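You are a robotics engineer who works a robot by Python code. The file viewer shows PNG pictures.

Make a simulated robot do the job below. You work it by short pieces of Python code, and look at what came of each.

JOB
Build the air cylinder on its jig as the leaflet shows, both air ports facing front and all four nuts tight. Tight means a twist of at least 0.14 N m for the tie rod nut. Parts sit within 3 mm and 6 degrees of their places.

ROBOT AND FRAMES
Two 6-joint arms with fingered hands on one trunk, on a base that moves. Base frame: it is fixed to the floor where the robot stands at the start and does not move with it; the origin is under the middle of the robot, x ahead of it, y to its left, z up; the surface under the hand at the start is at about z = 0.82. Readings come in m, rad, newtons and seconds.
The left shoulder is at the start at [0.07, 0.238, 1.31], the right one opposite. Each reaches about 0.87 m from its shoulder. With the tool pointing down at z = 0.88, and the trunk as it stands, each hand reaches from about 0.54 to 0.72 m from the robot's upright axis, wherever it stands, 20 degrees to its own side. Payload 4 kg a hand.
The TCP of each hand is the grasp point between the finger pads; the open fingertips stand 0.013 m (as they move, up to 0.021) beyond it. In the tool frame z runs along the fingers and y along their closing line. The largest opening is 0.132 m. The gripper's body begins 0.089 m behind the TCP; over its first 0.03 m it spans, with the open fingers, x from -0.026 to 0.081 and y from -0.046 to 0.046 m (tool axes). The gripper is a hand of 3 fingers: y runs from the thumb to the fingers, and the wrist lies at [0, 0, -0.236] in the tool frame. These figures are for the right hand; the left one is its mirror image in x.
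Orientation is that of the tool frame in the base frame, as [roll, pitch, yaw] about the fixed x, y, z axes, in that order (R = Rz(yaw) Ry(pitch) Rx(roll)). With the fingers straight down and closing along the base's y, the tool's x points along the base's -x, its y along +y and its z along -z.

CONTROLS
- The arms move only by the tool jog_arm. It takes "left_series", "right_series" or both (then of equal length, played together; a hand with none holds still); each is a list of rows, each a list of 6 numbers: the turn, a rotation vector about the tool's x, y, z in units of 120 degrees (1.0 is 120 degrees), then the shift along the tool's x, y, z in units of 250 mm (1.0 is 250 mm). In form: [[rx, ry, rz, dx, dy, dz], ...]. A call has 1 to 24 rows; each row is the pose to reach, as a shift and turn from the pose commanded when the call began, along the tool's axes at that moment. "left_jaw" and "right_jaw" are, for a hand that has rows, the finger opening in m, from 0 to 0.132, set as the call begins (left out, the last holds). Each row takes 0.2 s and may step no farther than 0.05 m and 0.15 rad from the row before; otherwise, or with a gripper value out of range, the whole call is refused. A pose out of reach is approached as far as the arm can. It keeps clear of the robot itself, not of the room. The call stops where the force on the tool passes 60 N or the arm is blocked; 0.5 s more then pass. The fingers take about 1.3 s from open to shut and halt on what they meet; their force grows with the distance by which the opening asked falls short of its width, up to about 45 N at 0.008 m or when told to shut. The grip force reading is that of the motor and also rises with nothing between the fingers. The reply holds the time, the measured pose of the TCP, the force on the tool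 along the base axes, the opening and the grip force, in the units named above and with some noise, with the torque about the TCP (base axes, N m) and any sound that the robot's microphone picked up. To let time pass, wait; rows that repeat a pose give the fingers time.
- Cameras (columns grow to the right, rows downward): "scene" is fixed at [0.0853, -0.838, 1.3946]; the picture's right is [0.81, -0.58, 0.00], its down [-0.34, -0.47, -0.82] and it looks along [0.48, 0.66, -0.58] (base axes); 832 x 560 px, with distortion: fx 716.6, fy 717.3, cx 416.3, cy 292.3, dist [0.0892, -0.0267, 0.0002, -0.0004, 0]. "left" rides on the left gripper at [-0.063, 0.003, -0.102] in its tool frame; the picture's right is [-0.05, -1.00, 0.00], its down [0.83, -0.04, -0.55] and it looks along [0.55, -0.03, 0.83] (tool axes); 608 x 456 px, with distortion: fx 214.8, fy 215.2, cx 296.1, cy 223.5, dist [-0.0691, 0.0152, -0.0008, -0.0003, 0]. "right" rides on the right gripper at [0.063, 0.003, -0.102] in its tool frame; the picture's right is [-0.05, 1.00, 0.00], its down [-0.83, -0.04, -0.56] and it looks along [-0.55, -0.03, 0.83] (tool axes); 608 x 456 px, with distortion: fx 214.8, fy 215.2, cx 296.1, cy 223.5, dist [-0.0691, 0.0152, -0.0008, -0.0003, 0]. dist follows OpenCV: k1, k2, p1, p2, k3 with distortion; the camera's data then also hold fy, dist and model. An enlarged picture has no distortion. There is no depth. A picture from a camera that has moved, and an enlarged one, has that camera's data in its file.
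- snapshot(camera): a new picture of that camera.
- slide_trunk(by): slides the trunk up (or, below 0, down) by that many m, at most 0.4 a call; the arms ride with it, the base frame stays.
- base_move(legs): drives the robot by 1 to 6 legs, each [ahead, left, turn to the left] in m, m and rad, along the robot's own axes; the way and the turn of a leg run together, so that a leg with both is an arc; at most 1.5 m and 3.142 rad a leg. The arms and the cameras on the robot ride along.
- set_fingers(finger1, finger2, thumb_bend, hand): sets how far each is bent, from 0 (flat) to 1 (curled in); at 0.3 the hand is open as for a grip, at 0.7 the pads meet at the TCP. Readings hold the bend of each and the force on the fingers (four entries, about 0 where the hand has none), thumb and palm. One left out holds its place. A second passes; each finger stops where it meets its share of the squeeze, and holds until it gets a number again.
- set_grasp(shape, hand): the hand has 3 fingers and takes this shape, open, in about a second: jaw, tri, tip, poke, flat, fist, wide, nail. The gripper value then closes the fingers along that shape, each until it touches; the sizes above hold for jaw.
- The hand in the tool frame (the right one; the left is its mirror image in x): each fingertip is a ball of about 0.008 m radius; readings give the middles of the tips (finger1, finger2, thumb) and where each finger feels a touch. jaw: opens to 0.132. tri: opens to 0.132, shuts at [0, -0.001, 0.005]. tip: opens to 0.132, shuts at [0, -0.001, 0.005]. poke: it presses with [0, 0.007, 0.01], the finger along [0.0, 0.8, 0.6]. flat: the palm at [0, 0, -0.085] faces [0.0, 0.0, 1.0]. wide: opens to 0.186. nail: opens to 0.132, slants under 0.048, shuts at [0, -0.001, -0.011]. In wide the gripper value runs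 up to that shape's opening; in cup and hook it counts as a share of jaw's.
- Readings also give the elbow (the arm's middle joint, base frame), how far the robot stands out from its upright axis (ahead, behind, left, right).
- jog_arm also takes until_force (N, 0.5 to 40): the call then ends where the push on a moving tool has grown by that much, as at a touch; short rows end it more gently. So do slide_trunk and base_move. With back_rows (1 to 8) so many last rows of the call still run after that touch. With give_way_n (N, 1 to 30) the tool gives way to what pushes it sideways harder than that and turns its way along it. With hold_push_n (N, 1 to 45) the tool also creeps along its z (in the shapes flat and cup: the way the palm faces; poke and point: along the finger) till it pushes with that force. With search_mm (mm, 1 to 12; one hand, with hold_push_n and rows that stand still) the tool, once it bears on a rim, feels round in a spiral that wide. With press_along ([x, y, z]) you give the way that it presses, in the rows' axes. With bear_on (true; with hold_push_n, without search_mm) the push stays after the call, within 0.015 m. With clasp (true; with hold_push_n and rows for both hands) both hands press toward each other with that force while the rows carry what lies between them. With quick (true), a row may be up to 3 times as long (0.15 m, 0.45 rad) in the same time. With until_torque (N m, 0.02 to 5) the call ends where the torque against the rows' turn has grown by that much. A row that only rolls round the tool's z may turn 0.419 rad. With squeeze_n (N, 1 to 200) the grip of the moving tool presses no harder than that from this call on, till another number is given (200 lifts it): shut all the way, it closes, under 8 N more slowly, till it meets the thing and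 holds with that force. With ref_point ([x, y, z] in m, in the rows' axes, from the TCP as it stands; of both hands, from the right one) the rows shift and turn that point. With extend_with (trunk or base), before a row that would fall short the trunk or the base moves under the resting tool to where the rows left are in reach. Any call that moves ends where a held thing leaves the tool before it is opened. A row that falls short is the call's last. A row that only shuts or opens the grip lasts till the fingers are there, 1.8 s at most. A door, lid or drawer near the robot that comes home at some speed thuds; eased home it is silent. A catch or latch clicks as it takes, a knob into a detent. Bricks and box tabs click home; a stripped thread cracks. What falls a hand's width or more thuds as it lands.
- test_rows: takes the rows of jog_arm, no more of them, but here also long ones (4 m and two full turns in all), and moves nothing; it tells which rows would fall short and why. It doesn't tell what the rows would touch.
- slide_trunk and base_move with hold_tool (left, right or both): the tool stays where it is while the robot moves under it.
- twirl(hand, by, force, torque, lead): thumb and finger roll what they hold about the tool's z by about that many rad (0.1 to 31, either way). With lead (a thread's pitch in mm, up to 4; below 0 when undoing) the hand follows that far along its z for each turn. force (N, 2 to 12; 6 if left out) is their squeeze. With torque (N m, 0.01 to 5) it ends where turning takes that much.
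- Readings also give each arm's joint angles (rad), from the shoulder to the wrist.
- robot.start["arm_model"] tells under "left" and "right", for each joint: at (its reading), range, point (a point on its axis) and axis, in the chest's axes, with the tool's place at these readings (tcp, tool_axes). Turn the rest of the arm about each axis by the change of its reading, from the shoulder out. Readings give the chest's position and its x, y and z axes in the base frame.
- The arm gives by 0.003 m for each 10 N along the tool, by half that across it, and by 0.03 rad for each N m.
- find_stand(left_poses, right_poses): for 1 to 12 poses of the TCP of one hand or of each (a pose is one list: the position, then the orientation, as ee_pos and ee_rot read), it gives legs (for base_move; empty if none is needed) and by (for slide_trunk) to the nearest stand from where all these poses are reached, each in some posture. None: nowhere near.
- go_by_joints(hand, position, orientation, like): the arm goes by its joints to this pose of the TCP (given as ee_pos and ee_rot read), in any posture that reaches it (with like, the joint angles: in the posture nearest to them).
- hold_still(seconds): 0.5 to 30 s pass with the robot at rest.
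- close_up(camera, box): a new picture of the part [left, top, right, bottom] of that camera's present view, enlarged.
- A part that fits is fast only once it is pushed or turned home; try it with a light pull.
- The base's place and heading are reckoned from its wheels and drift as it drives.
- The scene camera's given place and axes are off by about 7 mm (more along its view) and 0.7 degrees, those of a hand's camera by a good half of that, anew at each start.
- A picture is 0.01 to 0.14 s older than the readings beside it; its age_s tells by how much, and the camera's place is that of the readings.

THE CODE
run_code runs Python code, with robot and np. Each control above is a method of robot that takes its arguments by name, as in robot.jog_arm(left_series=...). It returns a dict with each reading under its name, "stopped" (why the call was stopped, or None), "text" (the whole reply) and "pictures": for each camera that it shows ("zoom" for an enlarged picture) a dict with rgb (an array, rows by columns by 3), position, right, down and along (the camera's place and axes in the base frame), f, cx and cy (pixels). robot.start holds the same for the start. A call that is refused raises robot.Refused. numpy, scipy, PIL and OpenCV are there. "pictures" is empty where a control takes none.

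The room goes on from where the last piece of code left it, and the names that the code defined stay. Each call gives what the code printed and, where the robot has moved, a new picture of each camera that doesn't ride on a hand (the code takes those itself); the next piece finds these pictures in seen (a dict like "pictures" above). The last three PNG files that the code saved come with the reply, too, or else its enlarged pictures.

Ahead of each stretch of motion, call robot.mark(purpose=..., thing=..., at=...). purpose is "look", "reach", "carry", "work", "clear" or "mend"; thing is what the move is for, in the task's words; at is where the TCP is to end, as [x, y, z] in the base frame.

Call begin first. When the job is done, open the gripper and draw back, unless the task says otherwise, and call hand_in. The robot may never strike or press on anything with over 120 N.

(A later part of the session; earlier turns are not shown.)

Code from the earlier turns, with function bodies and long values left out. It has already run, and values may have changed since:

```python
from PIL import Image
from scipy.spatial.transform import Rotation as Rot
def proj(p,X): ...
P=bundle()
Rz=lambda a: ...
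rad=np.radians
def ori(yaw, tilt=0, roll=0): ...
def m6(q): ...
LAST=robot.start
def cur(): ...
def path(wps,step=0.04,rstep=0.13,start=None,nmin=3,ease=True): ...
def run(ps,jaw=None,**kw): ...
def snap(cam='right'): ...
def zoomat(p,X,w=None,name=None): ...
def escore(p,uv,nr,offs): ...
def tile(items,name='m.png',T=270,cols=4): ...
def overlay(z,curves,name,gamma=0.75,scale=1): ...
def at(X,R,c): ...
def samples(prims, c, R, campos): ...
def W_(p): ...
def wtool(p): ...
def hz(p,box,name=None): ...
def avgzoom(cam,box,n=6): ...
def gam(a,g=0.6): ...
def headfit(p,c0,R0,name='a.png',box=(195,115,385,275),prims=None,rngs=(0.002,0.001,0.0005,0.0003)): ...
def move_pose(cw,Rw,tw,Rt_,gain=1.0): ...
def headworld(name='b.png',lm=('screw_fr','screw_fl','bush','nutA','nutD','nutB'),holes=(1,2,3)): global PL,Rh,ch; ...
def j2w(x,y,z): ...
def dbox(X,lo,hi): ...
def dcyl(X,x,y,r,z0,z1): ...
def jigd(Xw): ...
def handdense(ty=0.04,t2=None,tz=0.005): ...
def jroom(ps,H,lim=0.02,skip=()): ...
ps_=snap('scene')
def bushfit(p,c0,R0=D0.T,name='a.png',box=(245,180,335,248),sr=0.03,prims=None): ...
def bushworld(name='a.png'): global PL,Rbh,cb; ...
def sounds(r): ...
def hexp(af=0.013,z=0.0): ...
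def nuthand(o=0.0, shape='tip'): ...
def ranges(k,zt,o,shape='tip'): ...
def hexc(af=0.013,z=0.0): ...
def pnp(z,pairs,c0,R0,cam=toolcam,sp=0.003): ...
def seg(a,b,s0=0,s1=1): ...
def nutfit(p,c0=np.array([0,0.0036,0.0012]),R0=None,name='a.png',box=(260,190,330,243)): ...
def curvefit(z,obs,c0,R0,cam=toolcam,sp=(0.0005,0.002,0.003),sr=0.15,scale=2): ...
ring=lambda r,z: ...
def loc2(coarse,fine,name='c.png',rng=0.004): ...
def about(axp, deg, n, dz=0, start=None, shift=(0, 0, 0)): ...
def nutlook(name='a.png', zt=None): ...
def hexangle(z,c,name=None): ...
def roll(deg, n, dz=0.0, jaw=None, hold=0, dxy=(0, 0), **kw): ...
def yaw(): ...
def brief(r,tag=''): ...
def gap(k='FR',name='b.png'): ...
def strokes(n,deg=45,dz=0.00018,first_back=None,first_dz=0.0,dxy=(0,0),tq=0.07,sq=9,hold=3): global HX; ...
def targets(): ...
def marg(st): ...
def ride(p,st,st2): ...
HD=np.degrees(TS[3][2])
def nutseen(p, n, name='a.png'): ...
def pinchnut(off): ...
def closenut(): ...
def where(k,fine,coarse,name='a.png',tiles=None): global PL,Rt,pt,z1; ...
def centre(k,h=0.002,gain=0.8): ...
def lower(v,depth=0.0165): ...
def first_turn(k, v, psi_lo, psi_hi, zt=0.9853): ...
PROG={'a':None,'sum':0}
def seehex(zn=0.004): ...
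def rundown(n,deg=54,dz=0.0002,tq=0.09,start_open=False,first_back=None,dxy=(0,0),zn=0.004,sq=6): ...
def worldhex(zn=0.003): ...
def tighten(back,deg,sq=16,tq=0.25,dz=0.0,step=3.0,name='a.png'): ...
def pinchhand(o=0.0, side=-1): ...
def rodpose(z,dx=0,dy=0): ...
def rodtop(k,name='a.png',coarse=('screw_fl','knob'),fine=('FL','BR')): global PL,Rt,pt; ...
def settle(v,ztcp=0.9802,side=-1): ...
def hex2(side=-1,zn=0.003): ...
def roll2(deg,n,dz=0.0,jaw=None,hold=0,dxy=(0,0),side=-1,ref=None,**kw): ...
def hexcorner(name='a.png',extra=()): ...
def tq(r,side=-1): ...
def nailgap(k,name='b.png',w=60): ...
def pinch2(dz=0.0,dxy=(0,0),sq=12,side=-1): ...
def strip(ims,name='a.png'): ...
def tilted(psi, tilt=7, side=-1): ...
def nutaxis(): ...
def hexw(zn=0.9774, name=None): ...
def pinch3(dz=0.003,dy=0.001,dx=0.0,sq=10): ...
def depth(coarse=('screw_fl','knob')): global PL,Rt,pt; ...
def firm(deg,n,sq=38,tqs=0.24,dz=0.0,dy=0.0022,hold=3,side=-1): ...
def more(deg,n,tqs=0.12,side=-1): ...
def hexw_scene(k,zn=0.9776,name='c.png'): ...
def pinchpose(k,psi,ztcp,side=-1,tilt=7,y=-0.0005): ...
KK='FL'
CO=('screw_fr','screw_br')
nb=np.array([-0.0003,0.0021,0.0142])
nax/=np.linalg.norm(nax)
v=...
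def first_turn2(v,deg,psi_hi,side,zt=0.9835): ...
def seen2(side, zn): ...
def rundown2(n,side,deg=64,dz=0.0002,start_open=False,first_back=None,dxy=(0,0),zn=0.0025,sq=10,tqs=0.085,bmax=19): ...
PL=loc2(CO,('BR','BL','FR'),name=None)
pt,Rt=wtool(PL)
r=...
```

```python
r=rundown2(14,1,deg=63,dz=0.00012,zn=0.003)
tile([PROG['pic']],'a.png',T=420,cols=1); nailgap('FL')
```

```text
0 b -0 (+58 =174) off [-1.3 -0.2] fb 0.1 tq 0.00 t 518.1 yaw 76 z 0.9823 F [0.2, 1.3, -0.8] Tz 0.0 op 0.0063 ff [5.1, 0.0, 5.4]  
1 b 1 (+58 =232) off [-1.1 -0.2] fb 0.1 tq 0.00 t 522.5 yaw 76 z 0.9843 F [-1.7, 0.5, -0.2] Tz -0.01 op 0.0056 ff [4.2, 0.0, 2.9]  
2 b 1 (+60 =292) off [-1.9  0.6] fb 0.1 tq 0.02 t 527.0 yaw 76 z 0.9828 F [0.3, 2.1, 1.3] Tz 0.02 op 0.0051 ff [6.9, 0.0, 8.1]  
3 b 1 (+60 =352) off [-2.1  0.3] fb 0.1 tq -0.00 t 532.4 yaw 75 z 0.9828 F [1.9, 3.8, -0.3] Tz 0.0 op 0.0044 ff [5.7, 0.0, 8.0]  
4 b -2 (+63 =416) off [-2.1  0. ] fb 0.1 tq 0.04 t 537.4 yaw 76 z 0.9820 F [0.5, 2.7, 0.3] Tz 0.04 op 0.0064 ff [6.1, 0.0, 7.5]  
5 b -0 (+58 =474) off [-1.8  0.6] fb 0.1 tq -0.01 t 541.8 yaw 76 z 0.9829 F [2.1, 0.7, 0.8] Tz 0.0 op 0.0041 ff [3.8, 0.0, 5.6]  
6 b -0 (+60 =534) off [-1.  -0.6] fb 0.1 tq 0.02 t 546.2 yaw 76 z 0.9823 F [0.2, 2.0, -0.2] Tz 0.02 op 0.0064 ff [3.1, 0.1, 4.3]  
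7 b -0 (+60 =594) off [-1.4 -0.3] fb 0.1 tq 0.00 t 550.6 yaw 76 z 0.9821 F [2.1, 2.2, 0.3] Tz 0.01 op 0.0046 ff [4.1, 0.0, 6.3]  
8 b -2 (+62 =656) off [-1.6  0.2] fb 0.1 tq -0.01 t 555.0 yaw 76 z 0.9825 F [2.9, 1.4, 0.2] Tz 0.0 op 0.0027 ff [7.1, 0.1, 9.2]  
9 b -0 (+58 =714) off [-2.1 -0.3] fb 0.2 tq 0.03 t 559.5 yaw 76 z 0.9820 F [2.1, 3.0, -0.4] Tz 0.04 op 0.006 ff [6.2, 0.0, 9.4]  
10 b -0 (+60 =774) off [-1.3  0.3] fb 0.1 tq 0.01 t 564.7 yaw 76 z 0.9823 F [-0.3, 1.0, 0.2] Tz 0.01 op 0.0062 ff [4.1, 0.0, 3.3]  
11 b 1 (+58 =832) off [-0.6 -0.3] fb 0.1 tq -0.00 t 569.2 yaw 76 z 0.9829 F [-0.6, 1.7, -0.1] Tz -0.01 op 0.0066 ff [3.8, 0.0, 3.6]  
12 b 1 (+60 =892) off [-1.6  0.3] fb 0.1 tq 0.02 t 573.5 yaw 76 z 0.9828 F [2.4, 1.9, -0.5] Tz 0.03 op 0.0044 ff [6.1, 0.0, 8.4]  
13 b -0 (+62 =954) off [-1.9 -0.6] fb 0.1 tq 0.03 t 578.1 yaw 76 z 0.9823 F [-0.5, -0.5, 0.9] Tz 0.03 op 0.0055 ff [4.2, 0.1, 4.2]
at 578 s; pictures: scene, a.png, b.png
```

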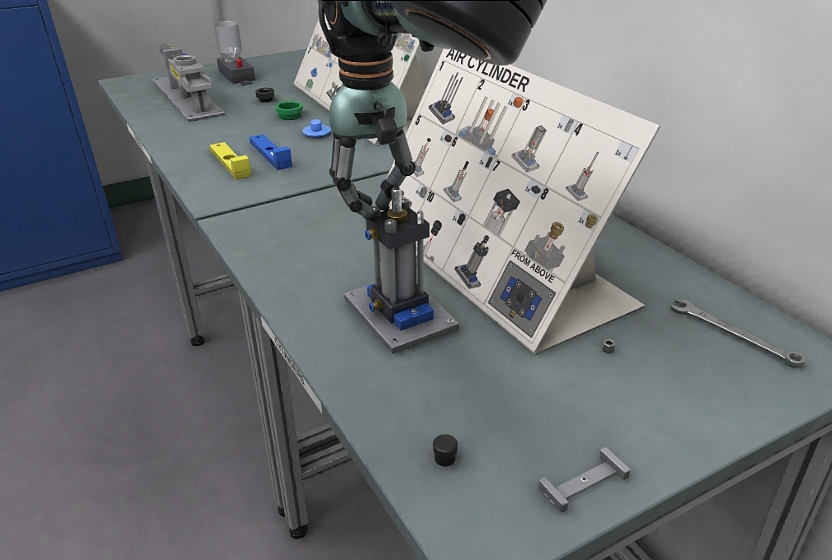

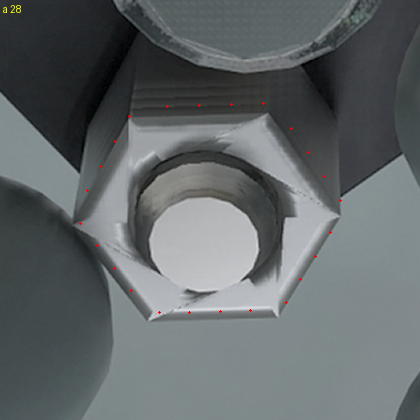

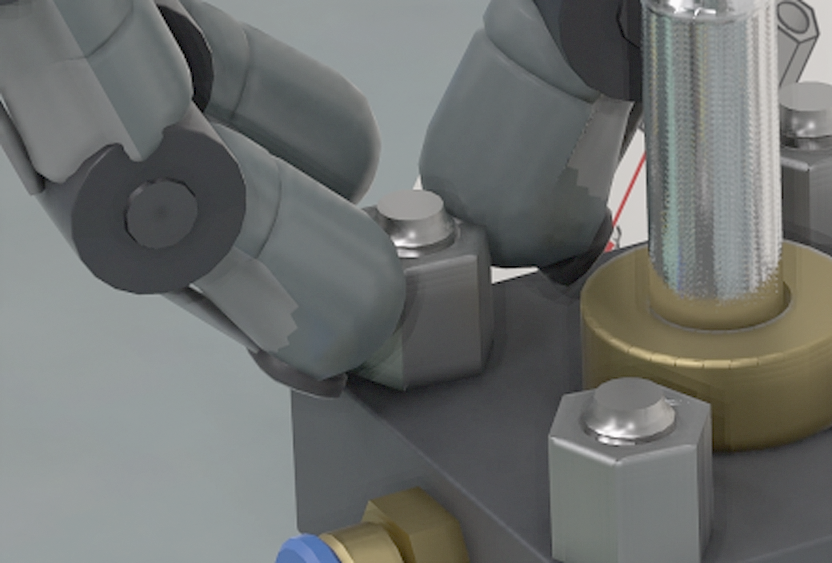

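```python
r=rundown2(1,1,deg=63,dz=0.0013,zn=0.003,bmax=8,dxy=(0,-0.0004))
if r and not r['stopped']: r=rundown2(2,1,deg=63,dz=0.0,zn=0.003,bmax=8,tqs=0.06)
tile([PROG['pic']],'a.png',T=420,cols=1); nailgap('FL'); print(sounds(LAST))
```

```text
0 b -0 (+60 =1014) off [-1.3  0.3] fb 0.1 tq 0.05 t 582.2 yaw 76 z 0.9806 F [0.2, 1.5, 0.2] Tz 0.05 op 0.0036 ff [5.3, 0.0, 6.7]  
0 b 4 (+56 =1070) off [-1.6  0.5] fb 0.1 tq -0.03 t 586.6 yaw 76 z 0.9797 F [0.6, -1.9, -0.3] Tz -0.02 op 0.0066 ff [3.0, 0.0, 3.3]  
1 b -6 (+70 =1140) off [-1.4 -0.2] fb 0.1 tq -0.00 t 591.1 yaw 76 z 0.9815 F [1.0, -3.2, 1.0] Tz 0.01 op 0.0058 ff [8.3, 0.1, 8.3]  
['right_touch: [[0.0072, 0.0064, 0.0053], -, [0.0014, -0.0064, 0.0049]]']
at 591 s; pictures: scene, a.png, b.png
```

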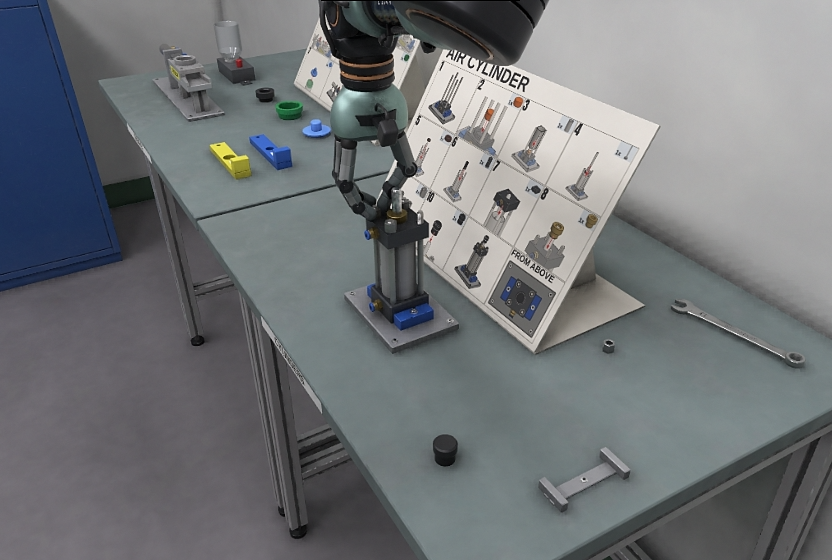

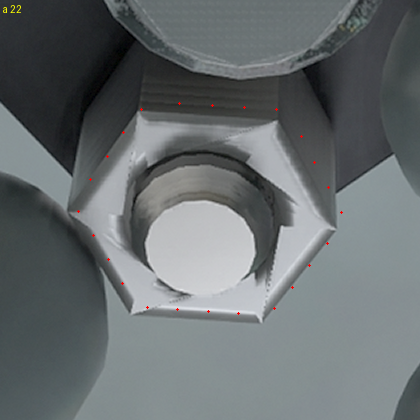

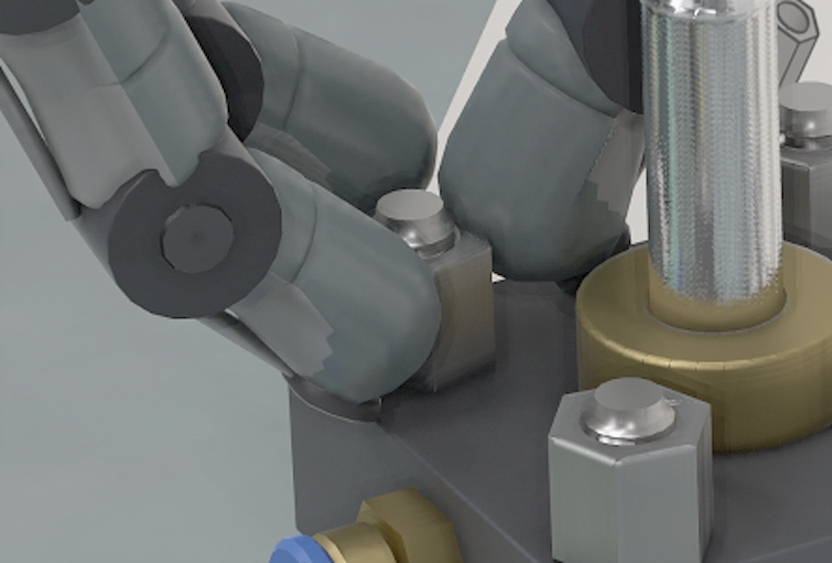

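```python
PL=loc2(CO,('BR','BL','FR'),name=None); pt,Rt=wtool(PL); print(np.round(Rt.T@(P['FL']-pt)*1e3,1),pt[2],LAST['right_fingertips'])
z=hz(PL,(255,175,325,228)); c=np.r_[P['FL'][:2],0.9773]
overlay(z,[c+hexc()@Rz(rad(w+30)).T for w in (0,20,40)],'a.png',gamma=0.55,scale=1.5)
z=zoomat(ps_,c-[0,0,0.004],32); overlay(z,[c+hexc()@Rz(rad(w+30)).T for w in (0,20,40)],'b.png',gamma=0.55,scale=1.2)
```

```text
view [-0.6  0.2  0.2 -0.5  0.5  1.7] {'screw_fr': 0.6, 'screw_br': 0.7, 'BR': 0.7, 'BL': 2.6, 'FR': 0.2}
[ 3.1  0.3 -0.1] 0.9798231685203046 [[0.0121, 0.0092, 0.0057], [-0.0116, 0.0013, 0.0025], [0.0, -0.0125, 0.0032]]
at 591 s; pictures: a.png, b.png
```

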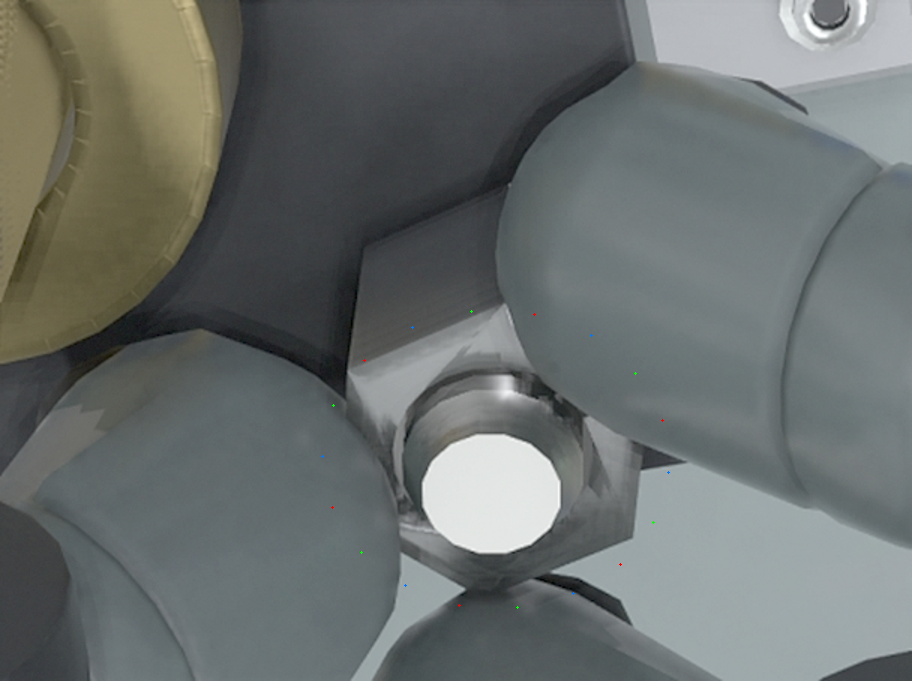

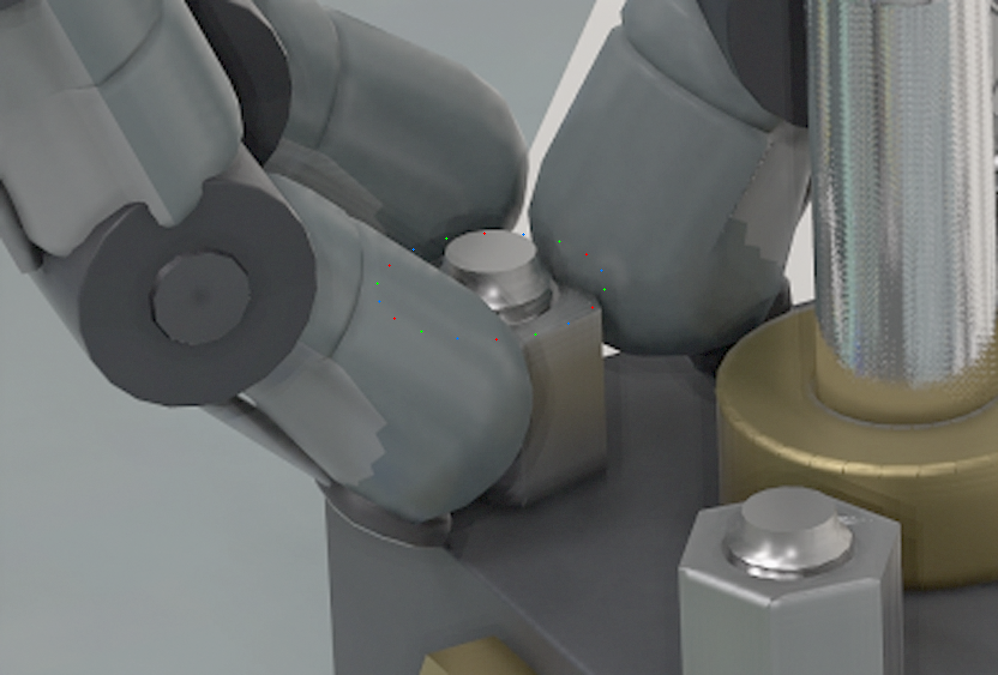

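```python
def reset2(psi,side,ztcp=0.9825,have=None,jaw=0.016):
    # open and go to the leaned pinch pose; have: the nut's axis in the frame of the commanded pose
    p,R=cur(); c=p+R@np.array(have); g=at(c,tilted(psi),np.array([side*0.006,-0.0005,0.005])); g=(g[0]+[0,0,ztcp-pt[2]+(p[2]-g[0][2])],g[1])
    s0=(p+[0,0,0.0008],R)
    r=run([(p,R),s0]+path([g],rstep=0.12,start=s0,ease=False),jaw=jaw); brief(r,'back'); print('   ',sounds(r)); return r
def nutaxis():
    c=P[KK].copy(); z=(pt+Rt@np.array([0,0,0.005]))[2]; return Rt.T@(np.r_[c[:2],z]-pt)
def look2(side,coarse,fine,zn=0.9773,name='c.png'):
    global PL,pt,Rt
    PL=loc2(coarse,fine,name=None); pt,Rt=wtool(PL); ax=nutaxis()
    z=hz(PL,(246,190,326,250) if side<0 else (246,168,326,228)); pw=W_(z); c=np.r_[P[KK][:2],zn]; best=[]
    for w in np.arange(0,60,1.):
        R=Rz(rad(w+30)); X,T=samples(hexp(0.0129),c,R,pw['position']); Xw=c+X@R.T; uv=proj(pw,Xw); t=proj(pw,Xw+1e-4*T@R.T)-uv; t/=np.linalg.norm(t,axis=1,keepdims=True); nr=np.stack([t[:,1],-t[:,0]],1)
        g=np.arange(-8,9,1.); offs=np.stack(np.meshgrid(g,g),-1).reshape(-1,2); s=escore(z,uv,nr,offs); best.append((s.max(),w,offs[s.argmax()],uv))
    s,w,o,uv=max(best,key=lambda b:b[0]); a=(w-(yaw()+HD)+30)%60-30; b=(a-side*28.7+30)%60-30
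    tile([(z,(uv+o).mean(0),uv+o,'w %.0f b %.0f'%(w,b))],name,T=420,cols=1)
    print('axis',np.round(ax*1e3,1),'tcp z %.4f'%pt[2],'w',w,'b %.0f'%b); return ax,w,b
r=reset2(98,1,have=[0.0058,-0.0012,0.005],ztcp=0.9822)
ax,w,b=look2(1,CO,('FL','BR','FR')); nailgap('FL')
```

```text
back t 593.4 yaw 97 z 0.9830 F [-1.0, -0.1, 0.1] Tz 0.01 op 0.0158 ff [0.0, 0.0, 0.1]  
    []
view [ 0.4 -0.4 -0.7 -1.   0.1 -0.9] {'screw_fr': 0.5, 'screw_br': 0.4, 'FL': 0.3, 'BR': 0.4, 'FR': 0.2}
axis [4.8 0.3 5. ] tcp z 0.9829 w 9.0 b 3
at 593 s; pictures: scene, c.png, b.png
```

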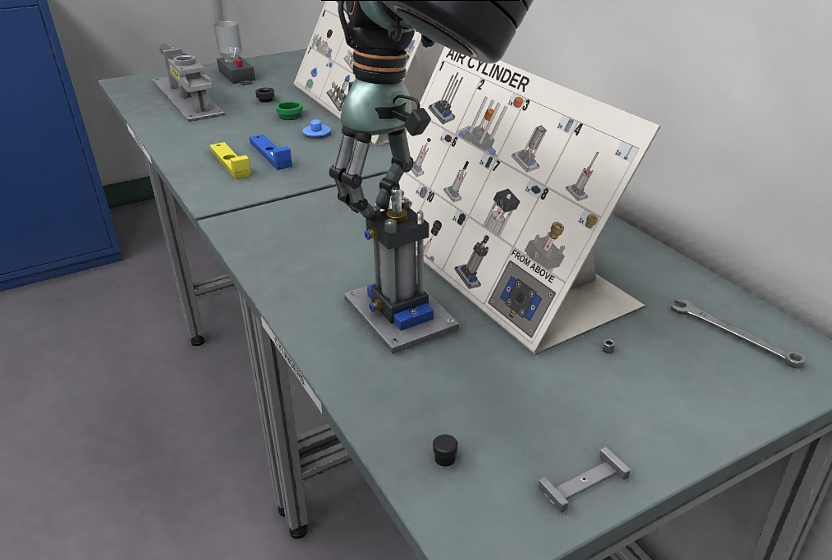

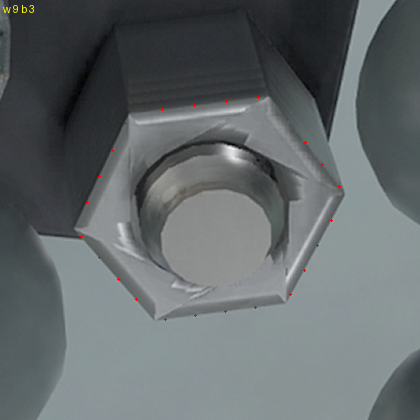

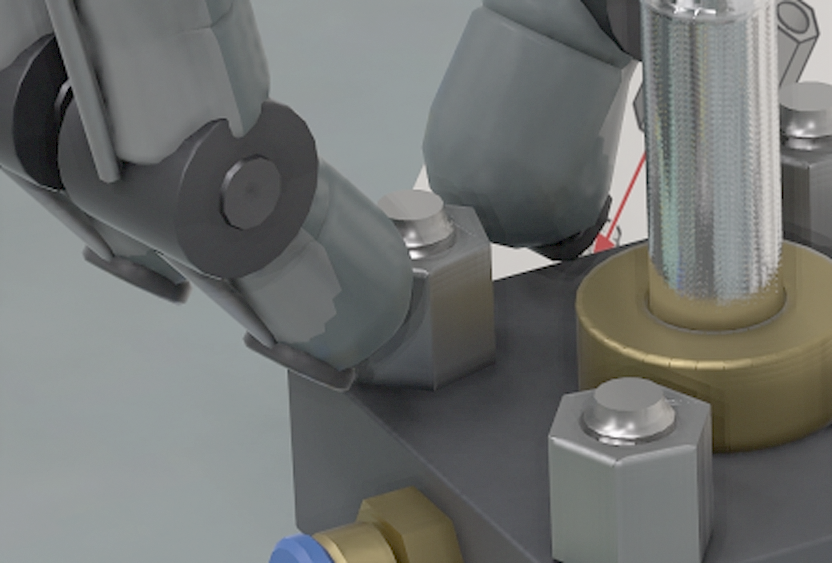

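```python
def hexpic(side):
    return hz(snap(),(252,200,316,248) if side<0 else (256,178,320,226))
def strip(ims,name='a.png'):
    M=Image.new('RGB',(400*len(ims),330))
    for i,z in enumerate(ims): M.paste(Image.fromarray(gam(z['rgb'],0.6)).crop((170,90,570,420)),(400*i,0))
    M.save(name)
r=pinch3(dz=0.0036,dy=0.0015,dx=-0.0013); depth(CO); ims=[hexpic(1)]; strip(ims); nailgap('FL')
```

```text
pinch t 594.8 yaw 98 z 0.9805 F [1.3, -0.1, 1.0] Tz 0.03 op 0.0059 ff [5.7, 0.0, 8.7]  
    ['right_touch: [[0.009, 0.0064, 0.0046], -, [0.0027, -0.0071, 0.0045]]'] [[0.0113, 0.0112, 0.0048], [-0.0114, 0.0015, 0.0015], [-0.0004, -0.0117, 0.0026]]
view [ 0.3 -0.4 -0.3 -0.8 -0.4 -0.1] {'screw_fr': 0.6, 'screw_br': 0.2}
axis [ 5.7 -0.7  4.9] tcp 0.9804 tips z [0.977, 0.979, 0.9763]
at 595 s; pictures: scene, a.png, b.png
```

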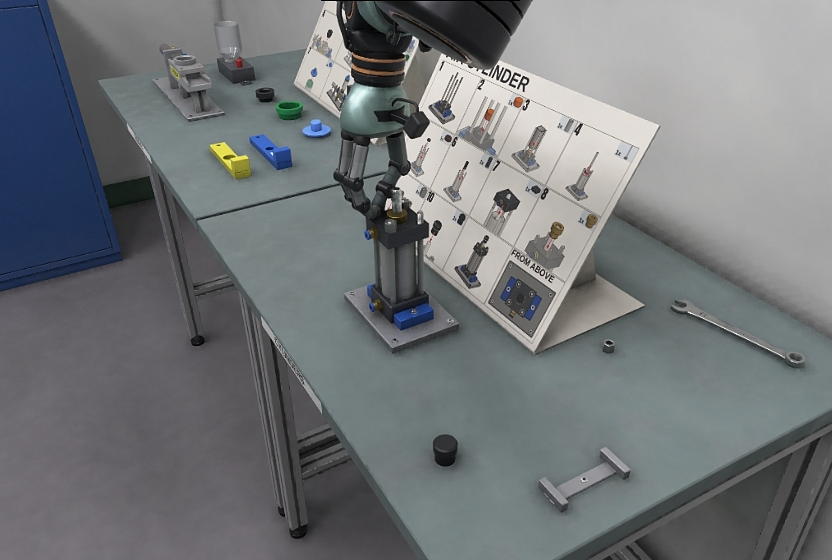

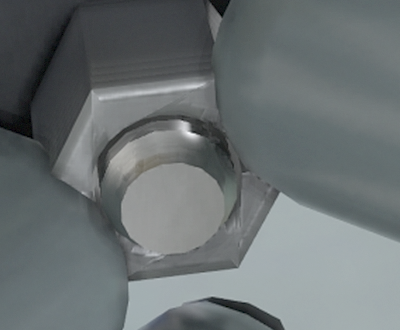

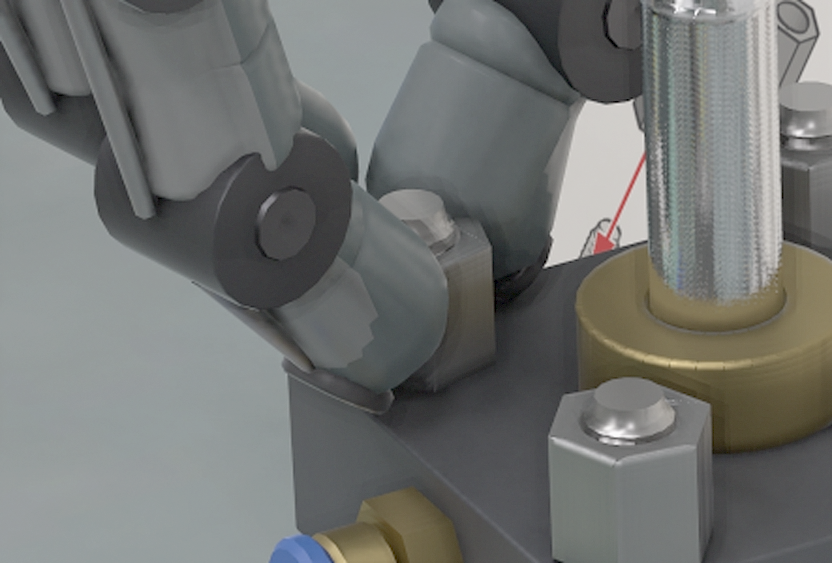

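```python
def sink(dz=0.004,f=5):
    p,R=cur(); r=run([(p,R)]+[(p+[0,0,-dz*s],R) for s in (0.33,0.66,1,1)],squeeze_n=2.5,until_force=f); brief(r,'sink'); print('   ',sounds(r),r['right_fingertips']); return r
r=sink(); depth(CO); nailgap('FL')
```

```text
sink t 596.1 yaw 98 z 0.9804 F [0.9, 0.7, 4.1] Tz 0.04 op 0.0065 ff [2.1, 0.1, 6.2]  stopped in row 4 (right hand): the force on the tool changed by as much as was asked; the 
    ['right_touch: [[0.0081, 0.0057, 0.0048], -, [0.0024, -0.0112, 0.009]]'] [[0.0113, 0.0112, 0.0048], [-0.0117, 0.0054, 0.0041], [0.0006, -0.0129, 0.0045]]
view [ 0.3 -0.1 -0.2 -0.3 -0.4 -0.1] {'screw_fr': 0.5, 'screw_br': 0.3}
axis [ 6.1 -1.   4.9] tcp 0.9807 tips z [0.9774, 0.9773, 0.9747]
at 596 s; pictures: scene, b.png
```

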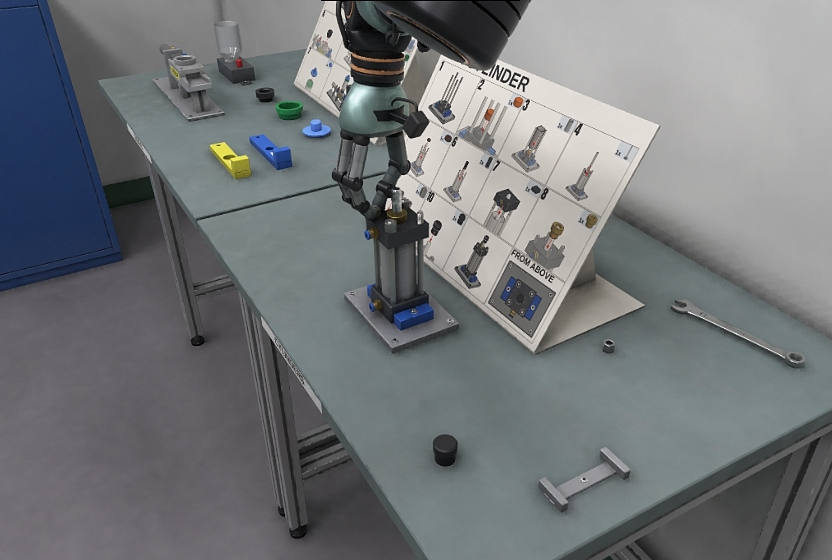

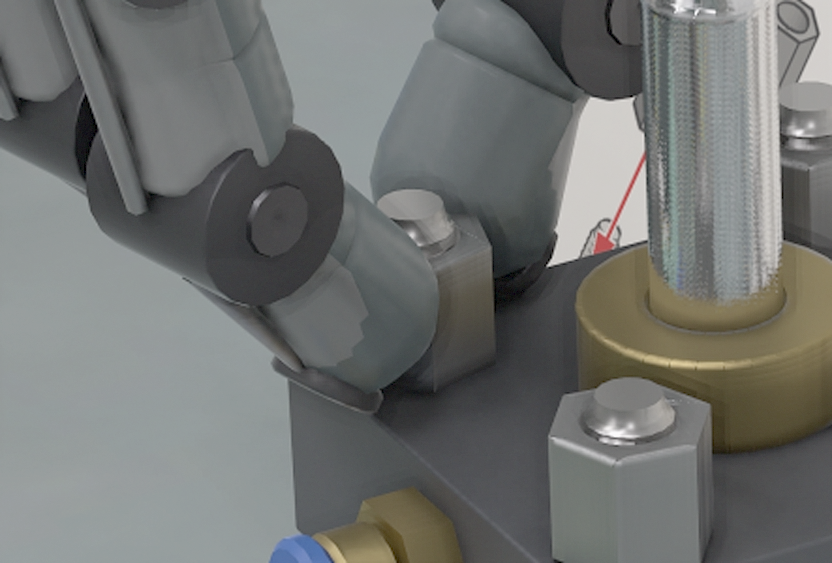

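```python
def untilt(deg,piv=(0,-0.013,0.005),dz=0.0005):
    p,R=cur(); c=p+R@np.array(piv); ps=[]
    for s in (0.5,1,1):
        Q=Rot.from_rotvec(R[:,0]*rad(deg*s)).as_matrix(); ps.append((c+Q@(p-c)-[0,0,dz*s],Q@R))
    r=run(ps); brief(r,'untilt'); print('   ',sounds(r),r['right_fingertips']); return r
r=untilt(5); depth(CO); nailgap('FL')
```

```text
untilt t 597.0 yaw 98 z 0.9801 F [2.0, -0.1, 1.0] Tz 0.01 op 0.0067 ff [2.0, 0.0, 3.1]  
    ['right_touch: [[0.0079, 0.0055, 0.0046], -, [0.0033, -0.0079, 0.0035]]'] [[0.0125, 0.0096, 0.0052], [-0.0117, 0.0054, 0.0041], [0.0003, -0.0139, 0.0041]]
view [-0.2 -0.1 -0.4 -0.4  0.3  0.1] {'screw_fr': 0.3, 'screw_br': 0.6}
axis [ 6.1 -2.   4.9] tcp 0.9790 tips z [0.9741, 0.9751, 0.9743]
at 597 s; pictures: scene, b.png
```

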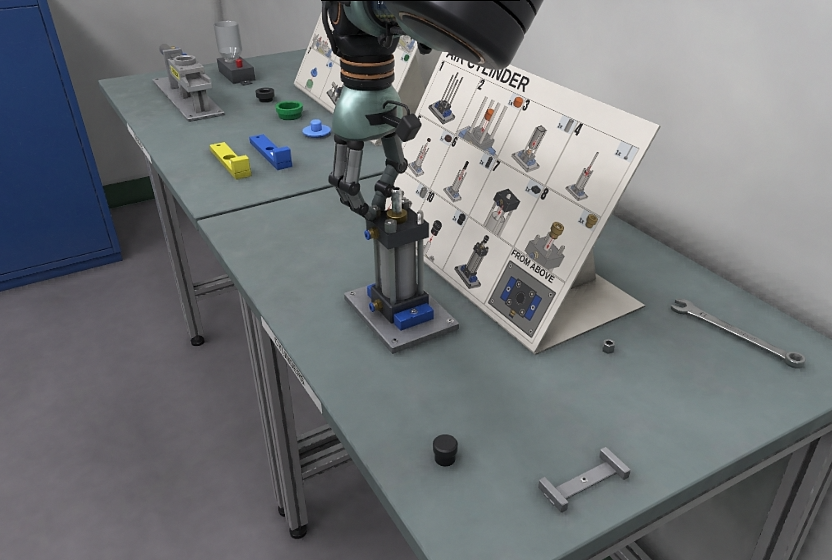

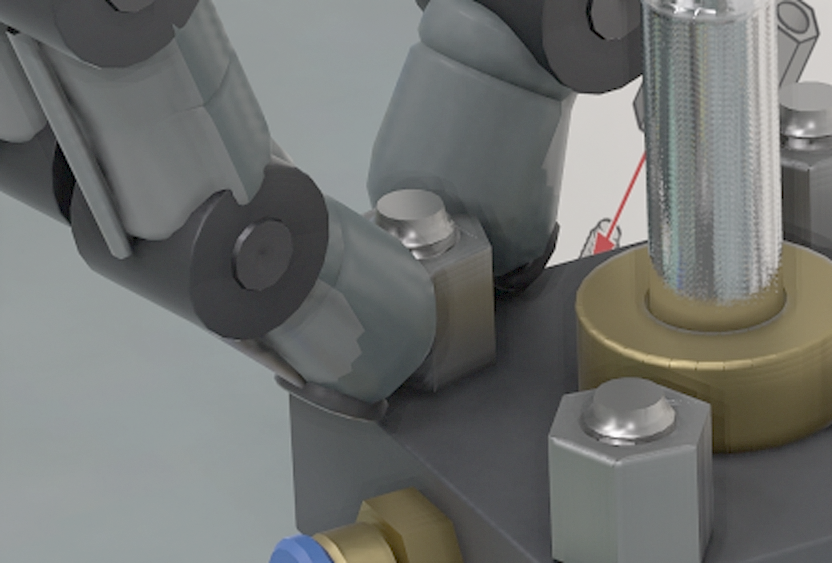

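```python
r=firm(10,2,sq=34,dy=0.0012,dz=0.0008,side=1); depth(CO); ims=[hexpic(1)]; strip(ims); nailgap('FL')
```

```text
turn t 598.3 yaw 88 z 0.9784 F [5.1, -0.2, 1.0] Tz 0.13 op 0.005 ff [24.6, 0.0, 35.7]  
    ['right_touch: [[0.0088, 0.0054, 0.005], -, [0.0015, -0.0062, 0.0022]]'] [[0.0125, 0.0096, 0.0052], [-0.0113, -0.0061, -0.0013], [0.0, -0.0101, 0.0023]] grip 34.5 tq 0.098 None
view [ 0.4 -0.3 -0.4 -0.8 -0.3 -0.4] {'screw_fr': 0.6, 'screw_br': 0.3}
axis [ 6.5 -0.5  5. ] tcp 0.9782 tips z [0.9734, 0.9792, 0.9755]
at 598 s; pictures: scene, a.png, b.png
```

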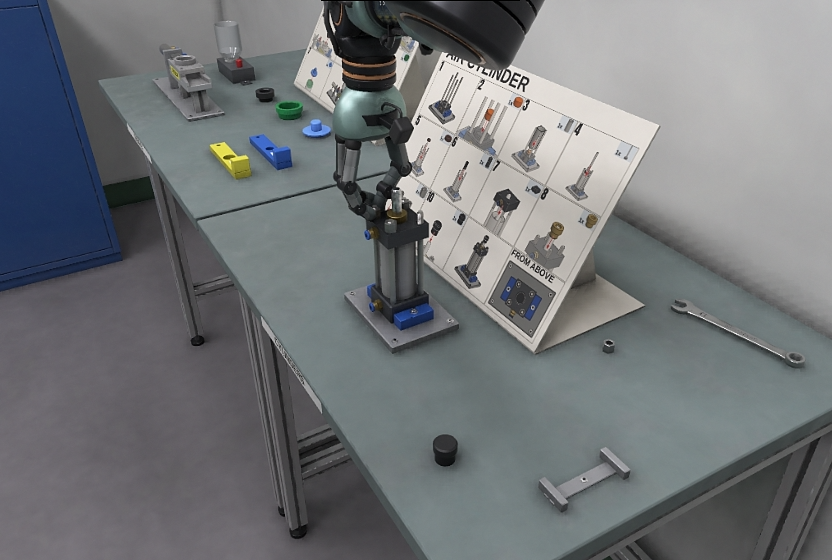

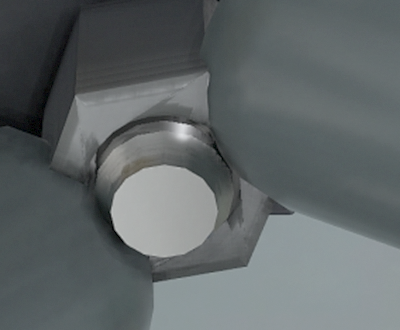

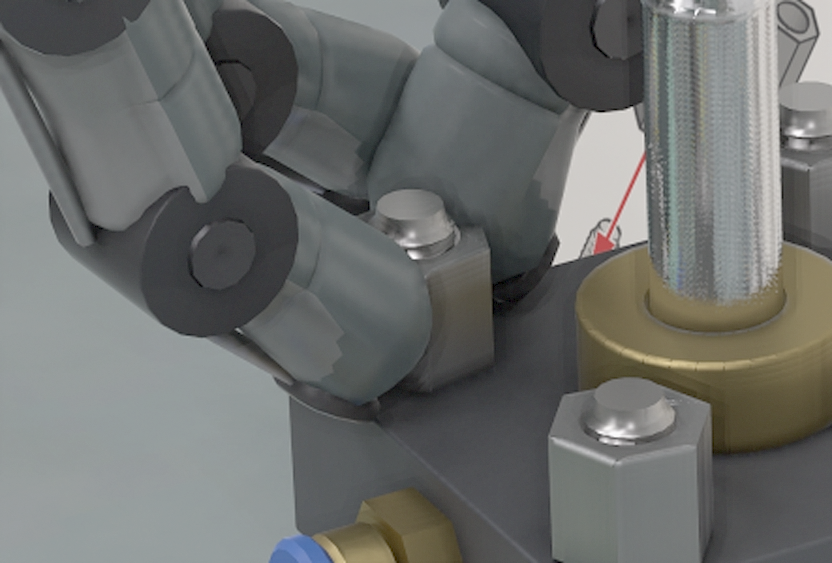

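```python
def more(deg,n,tqs=0.14,side=-1,y=None):
    p,R=cur(); c=p+R@(nutaxis() if y is None else np.array([side*0.0062,y,0.005]))
    r=run([(c+Rz(rad(-deg*(i+1)/n))@(p-c),Rz(rad(-deg*(i+1)/n))@R) for i in range(n)],until_torque=tqs); brief(r,'turn'); print('   ',sounds(r),r['right_fingertips'],'tq %.3f'%tq(r,side),r['stopped']); return r
r=more(12,3,side=1); depth(CO); ims.append(hexpic(1)); strip(ims); nailgap('FL')
```

```text
turn t 599.3 yaw 76 z 0.9782 F [6.8, 1.5, 3.6] Tz 0.15 op 0.0051 ff [25.6, 0.0, 38.7]  
    ['right_touch: [[0.0089, 0.0061, 0.0052], -, [0.0021, -0.0061, 0.0017]]'] [[0.0125, 0.0096, 0.0052], [-0.0113, -0.0061, -0.0013], [0.0, -0.0101, 0.0023]] tq 0.113 None
view [-0.8 -0.2 -0.5 -1.6  0.9  0.9] {'screw_fr': 0.7, 'screw_br': 0.5}
axis [ 6.7 -0.8  5. ] tcp 0.9786 tips z [0.9737, 0.9796, 0.9759]
at 599 s; pictures: scene, a.png, b.png
```

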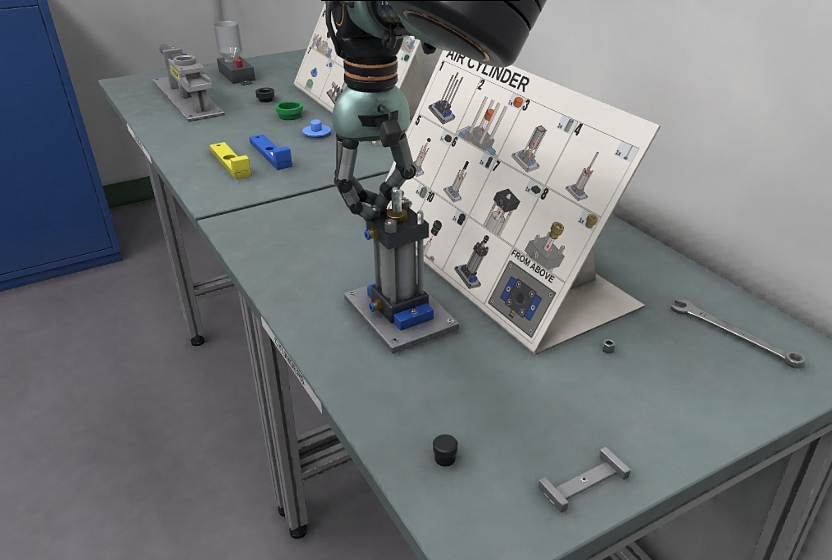

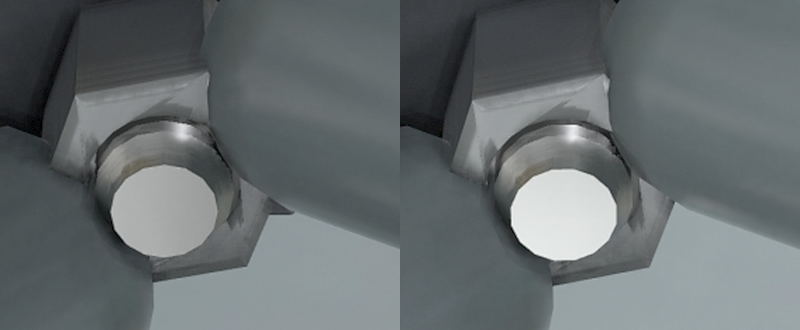

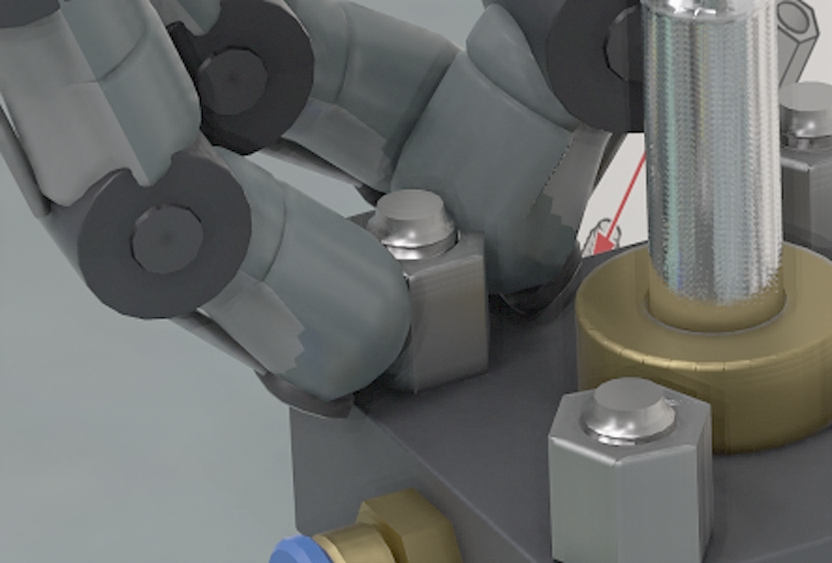

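```python
def reset2(psi,side,ztcp=0.9825,have=None,jaw=0.016,tilt=7,y=-0.0005):
    p,R=cur(); c=p+R@np.array(have); g=at(c,tilted(psi,tilt),np.array([side*0.006,y,0.005])); g=(g[0]+[0,0,ztcp-pt[2]+(p[2]-g[0][2])],g[1])
    dpsi=(psi-HD-yaw()+180)%360-180; Q=Rz(rad(dpsi/2)); mid=(c+Q@(p-c)+[0,0,g[0][2]-p[2]],Q@R)
    s0=(p+[0,0,0.003],R)
    r=run([(p+[0,0,0.0015],R),s0]+path([mid,g] if abs(dpsi)>25 else [g],rstep=0.135,start=s0,ease=False),jaw=jaw); brief(r,'back'); print('   ',sounds(r)); return r
r=reset2(137,1,have=[0.0062,-0.0038,0.005],ztcp=0.9835,tilt=4,y=-0.0015)
ax,w,b=look2(1,CO,('FL','BR','FR')); nailgap('FL')
```

```text
back t 601.8 yaw 136 z 0.9826 F [-0.4, 1.1, 0.4] Tz -0.02 op 0.0149 ff [0.0, 0.1, 0.5]  
    ['right_touch: [-, -, [0.0023, -0.0083, 0.0062]]']
view [ 0.2 -0.6 -1.  -1.8 -0.2  0.3] {'screw_fr': 0.4, 'screw_br': 0.6, 'FL': 0.6, 'BR': 0.1, 'FR': 0.3}
axis [ 4.5 -1.3  4.9] tcp z 0.9825 w 56.0 b 11
at 602 s; pictures: scene, c.png, b.png
```

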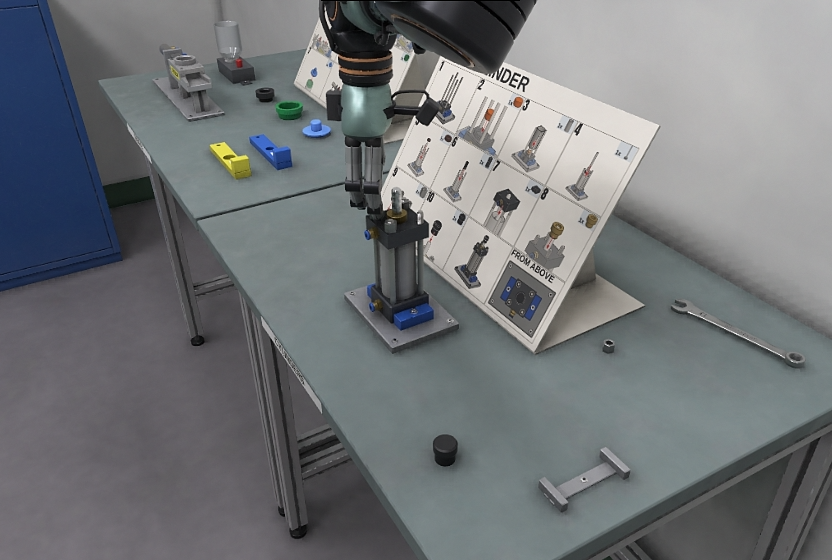

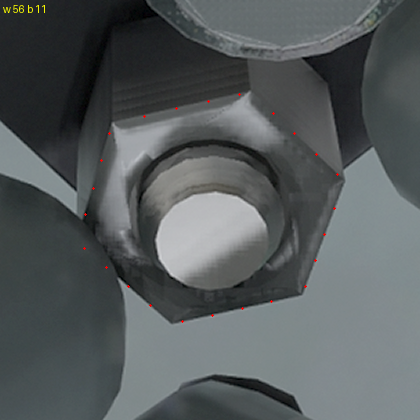

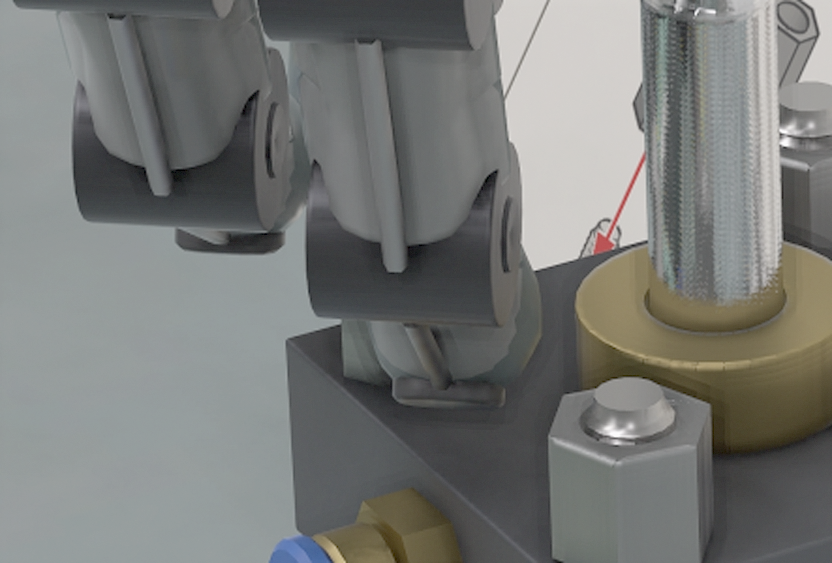

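```python
import inspect
print({k:LAST[k] for k in LAST if k.startswith('right') and k not in ('pictures',)})
print(KK,CO,yaw())
```

```text
{'right_ee_pos': [0.4925, -0.1757, 0.9826], 'right_ee_rot': [3.071, 0.001, -0.763], 'right_force': [-0.4, 1.1, 0.4], 'right_ft_torque': [-0.04, -0.02, -0.02], 'right_opening': 0.0149, 'right_grasp_force': 0.0, 'right_shape': 'tip', 'right_bend': [0.66, 0.75, 0.64], 'right_finger forces': [0.0, 0.1, 0.0, 0.1, 0.5, 0.1], 'right_fingertips': [[0.0123, 0.0147, 0.0053], [-0.0117, -0.001, -0.001], [-0.0001, -0.015, 0.0021]], 'right_touch': [None, None, [0.0023, -0.0083, 0.0062]], 'right_joint angles': [-0.113, 0.932, 0.0, 1.464, -2.164, 1.452, 0.497], 'right_elbow': [0.4003, -0.4583, 1.2938], "right joints allow a turn about the tool's z of": [2.443, -3.491]}
FL ('screw_fr', 'screw_br') 136.2833202315182
at 602 s; pictures: none, as the robot has not moved
```

```python
ax,w,b=look2(1,CO,[])
print(depth(CO))
show_=snap(); Image.fromarray(gam(hz(show_,(226,150,366,255))['rgb'],0.6)).save('a.png')
nailgap('FL')
```

```text
view [ 0.1 -0.3 -0.4 -2.1 -0.2  0.1] {'screw_fr': 0.3, 'screw_br': 0.5}
axis [ 4.4 -1.1  4.9] tcp z 0.9827 w 55.0 b 10
view [ 0.1 -0.3 -0.4 -2.1 -0.2  0.1] {'screw_fr': 0.3, 'screw_br': 0.5}
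axis [ 4.4 -1.1  4.9] tcp 0.9827 tips z [0.9784, 0.9837, 0.9796]
None
at 602 s; pictures: c.png, a.png, b.png
```

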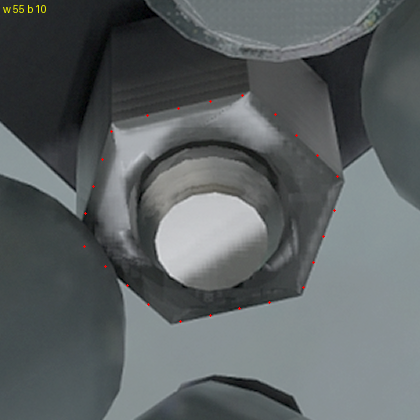

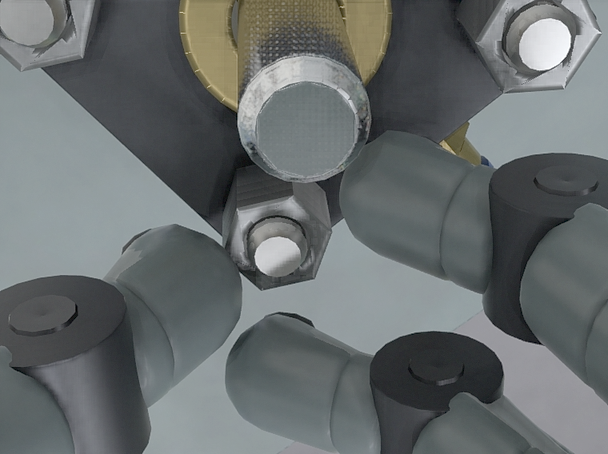

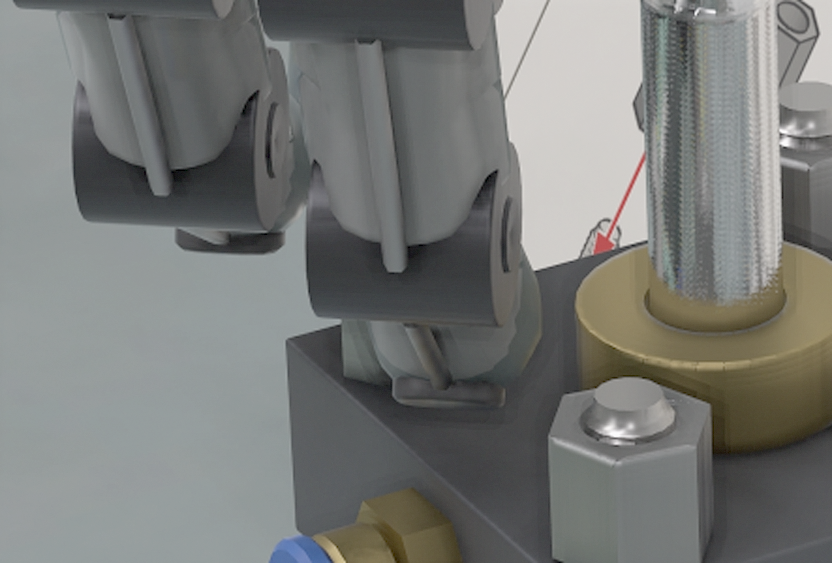

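```python
robot.mark(purpose='work',thing='tie rod nut',at=[float(x) for x in cur()[0]+[0,0,-0.004]])
p,R=cur(); c=p+R@nutaxis(); h=R@np.array([-0.0014,-0.0005,0]); h[2]=0
ps=[]
for s in (0.35,0.7,1,1):
    Q=Rz(rad(3*s)); ps.append((c+Q@(p-c)+h*min(1,s*1.5)+[0,0,-0.004*s],Q@R))
r=run(ps,until_force=5); brief(r,'down'); print(sounds(r),r['right_fingertips'])
r=pinch3(dz=0.0003,dy=0.0006,sq=10)
depth(CO); ax,w,b=look2(1,CO,[])
ps_=snap('scene') if False else None
```

```text
down t 602.8 yaw 139 z 0.9782 F [-0.4, -0.9, 1.2] Tz -0.04 op 0.0154 ff [0.0, 0.0, 0.2]  
[] [[0.0123, 0.0147, 0.0053], [-0.012, 0.0059, 0.0022], [0.0004, -0.0161, 0.0033]]
pinch t 604.6 yaw 139 z 0.9783 F [2.3, 1.8, 1.5] Tz 0.0 op 0.0048 ff [9.2, 0.0, 9.0]  
    ['right_touch: [[0.0099, 0.0068, 0.0089], -, [0.0046, -0.0068, 0.0035]]'] [[0.0121, 0.0106, 0.0055], [-0.0116, 0.0002, 0.0021], [-0.0001, -0.0121, 0.0039]]
view [ 0.2 -0.3 -0.4 -0.9 -0.2 -0.1] {'screw_fr': 0.2, 'screw_br': 0.5}
axis [ 6.4 -1.4  4.9] tcp 0.9780 tips z [0.9732, 0.9759, 0.9733]
view [ 0.2 -0.3 -0.4 -0.9 -0.2 -0.1] {'screw_fr': 0.2, 'screw_br': 0.5}
axis [ 6.4 -1.4  4.9] tcp z 0.9780 w 56.0 b 7
at 605 s; pictures: scene, c.png
```

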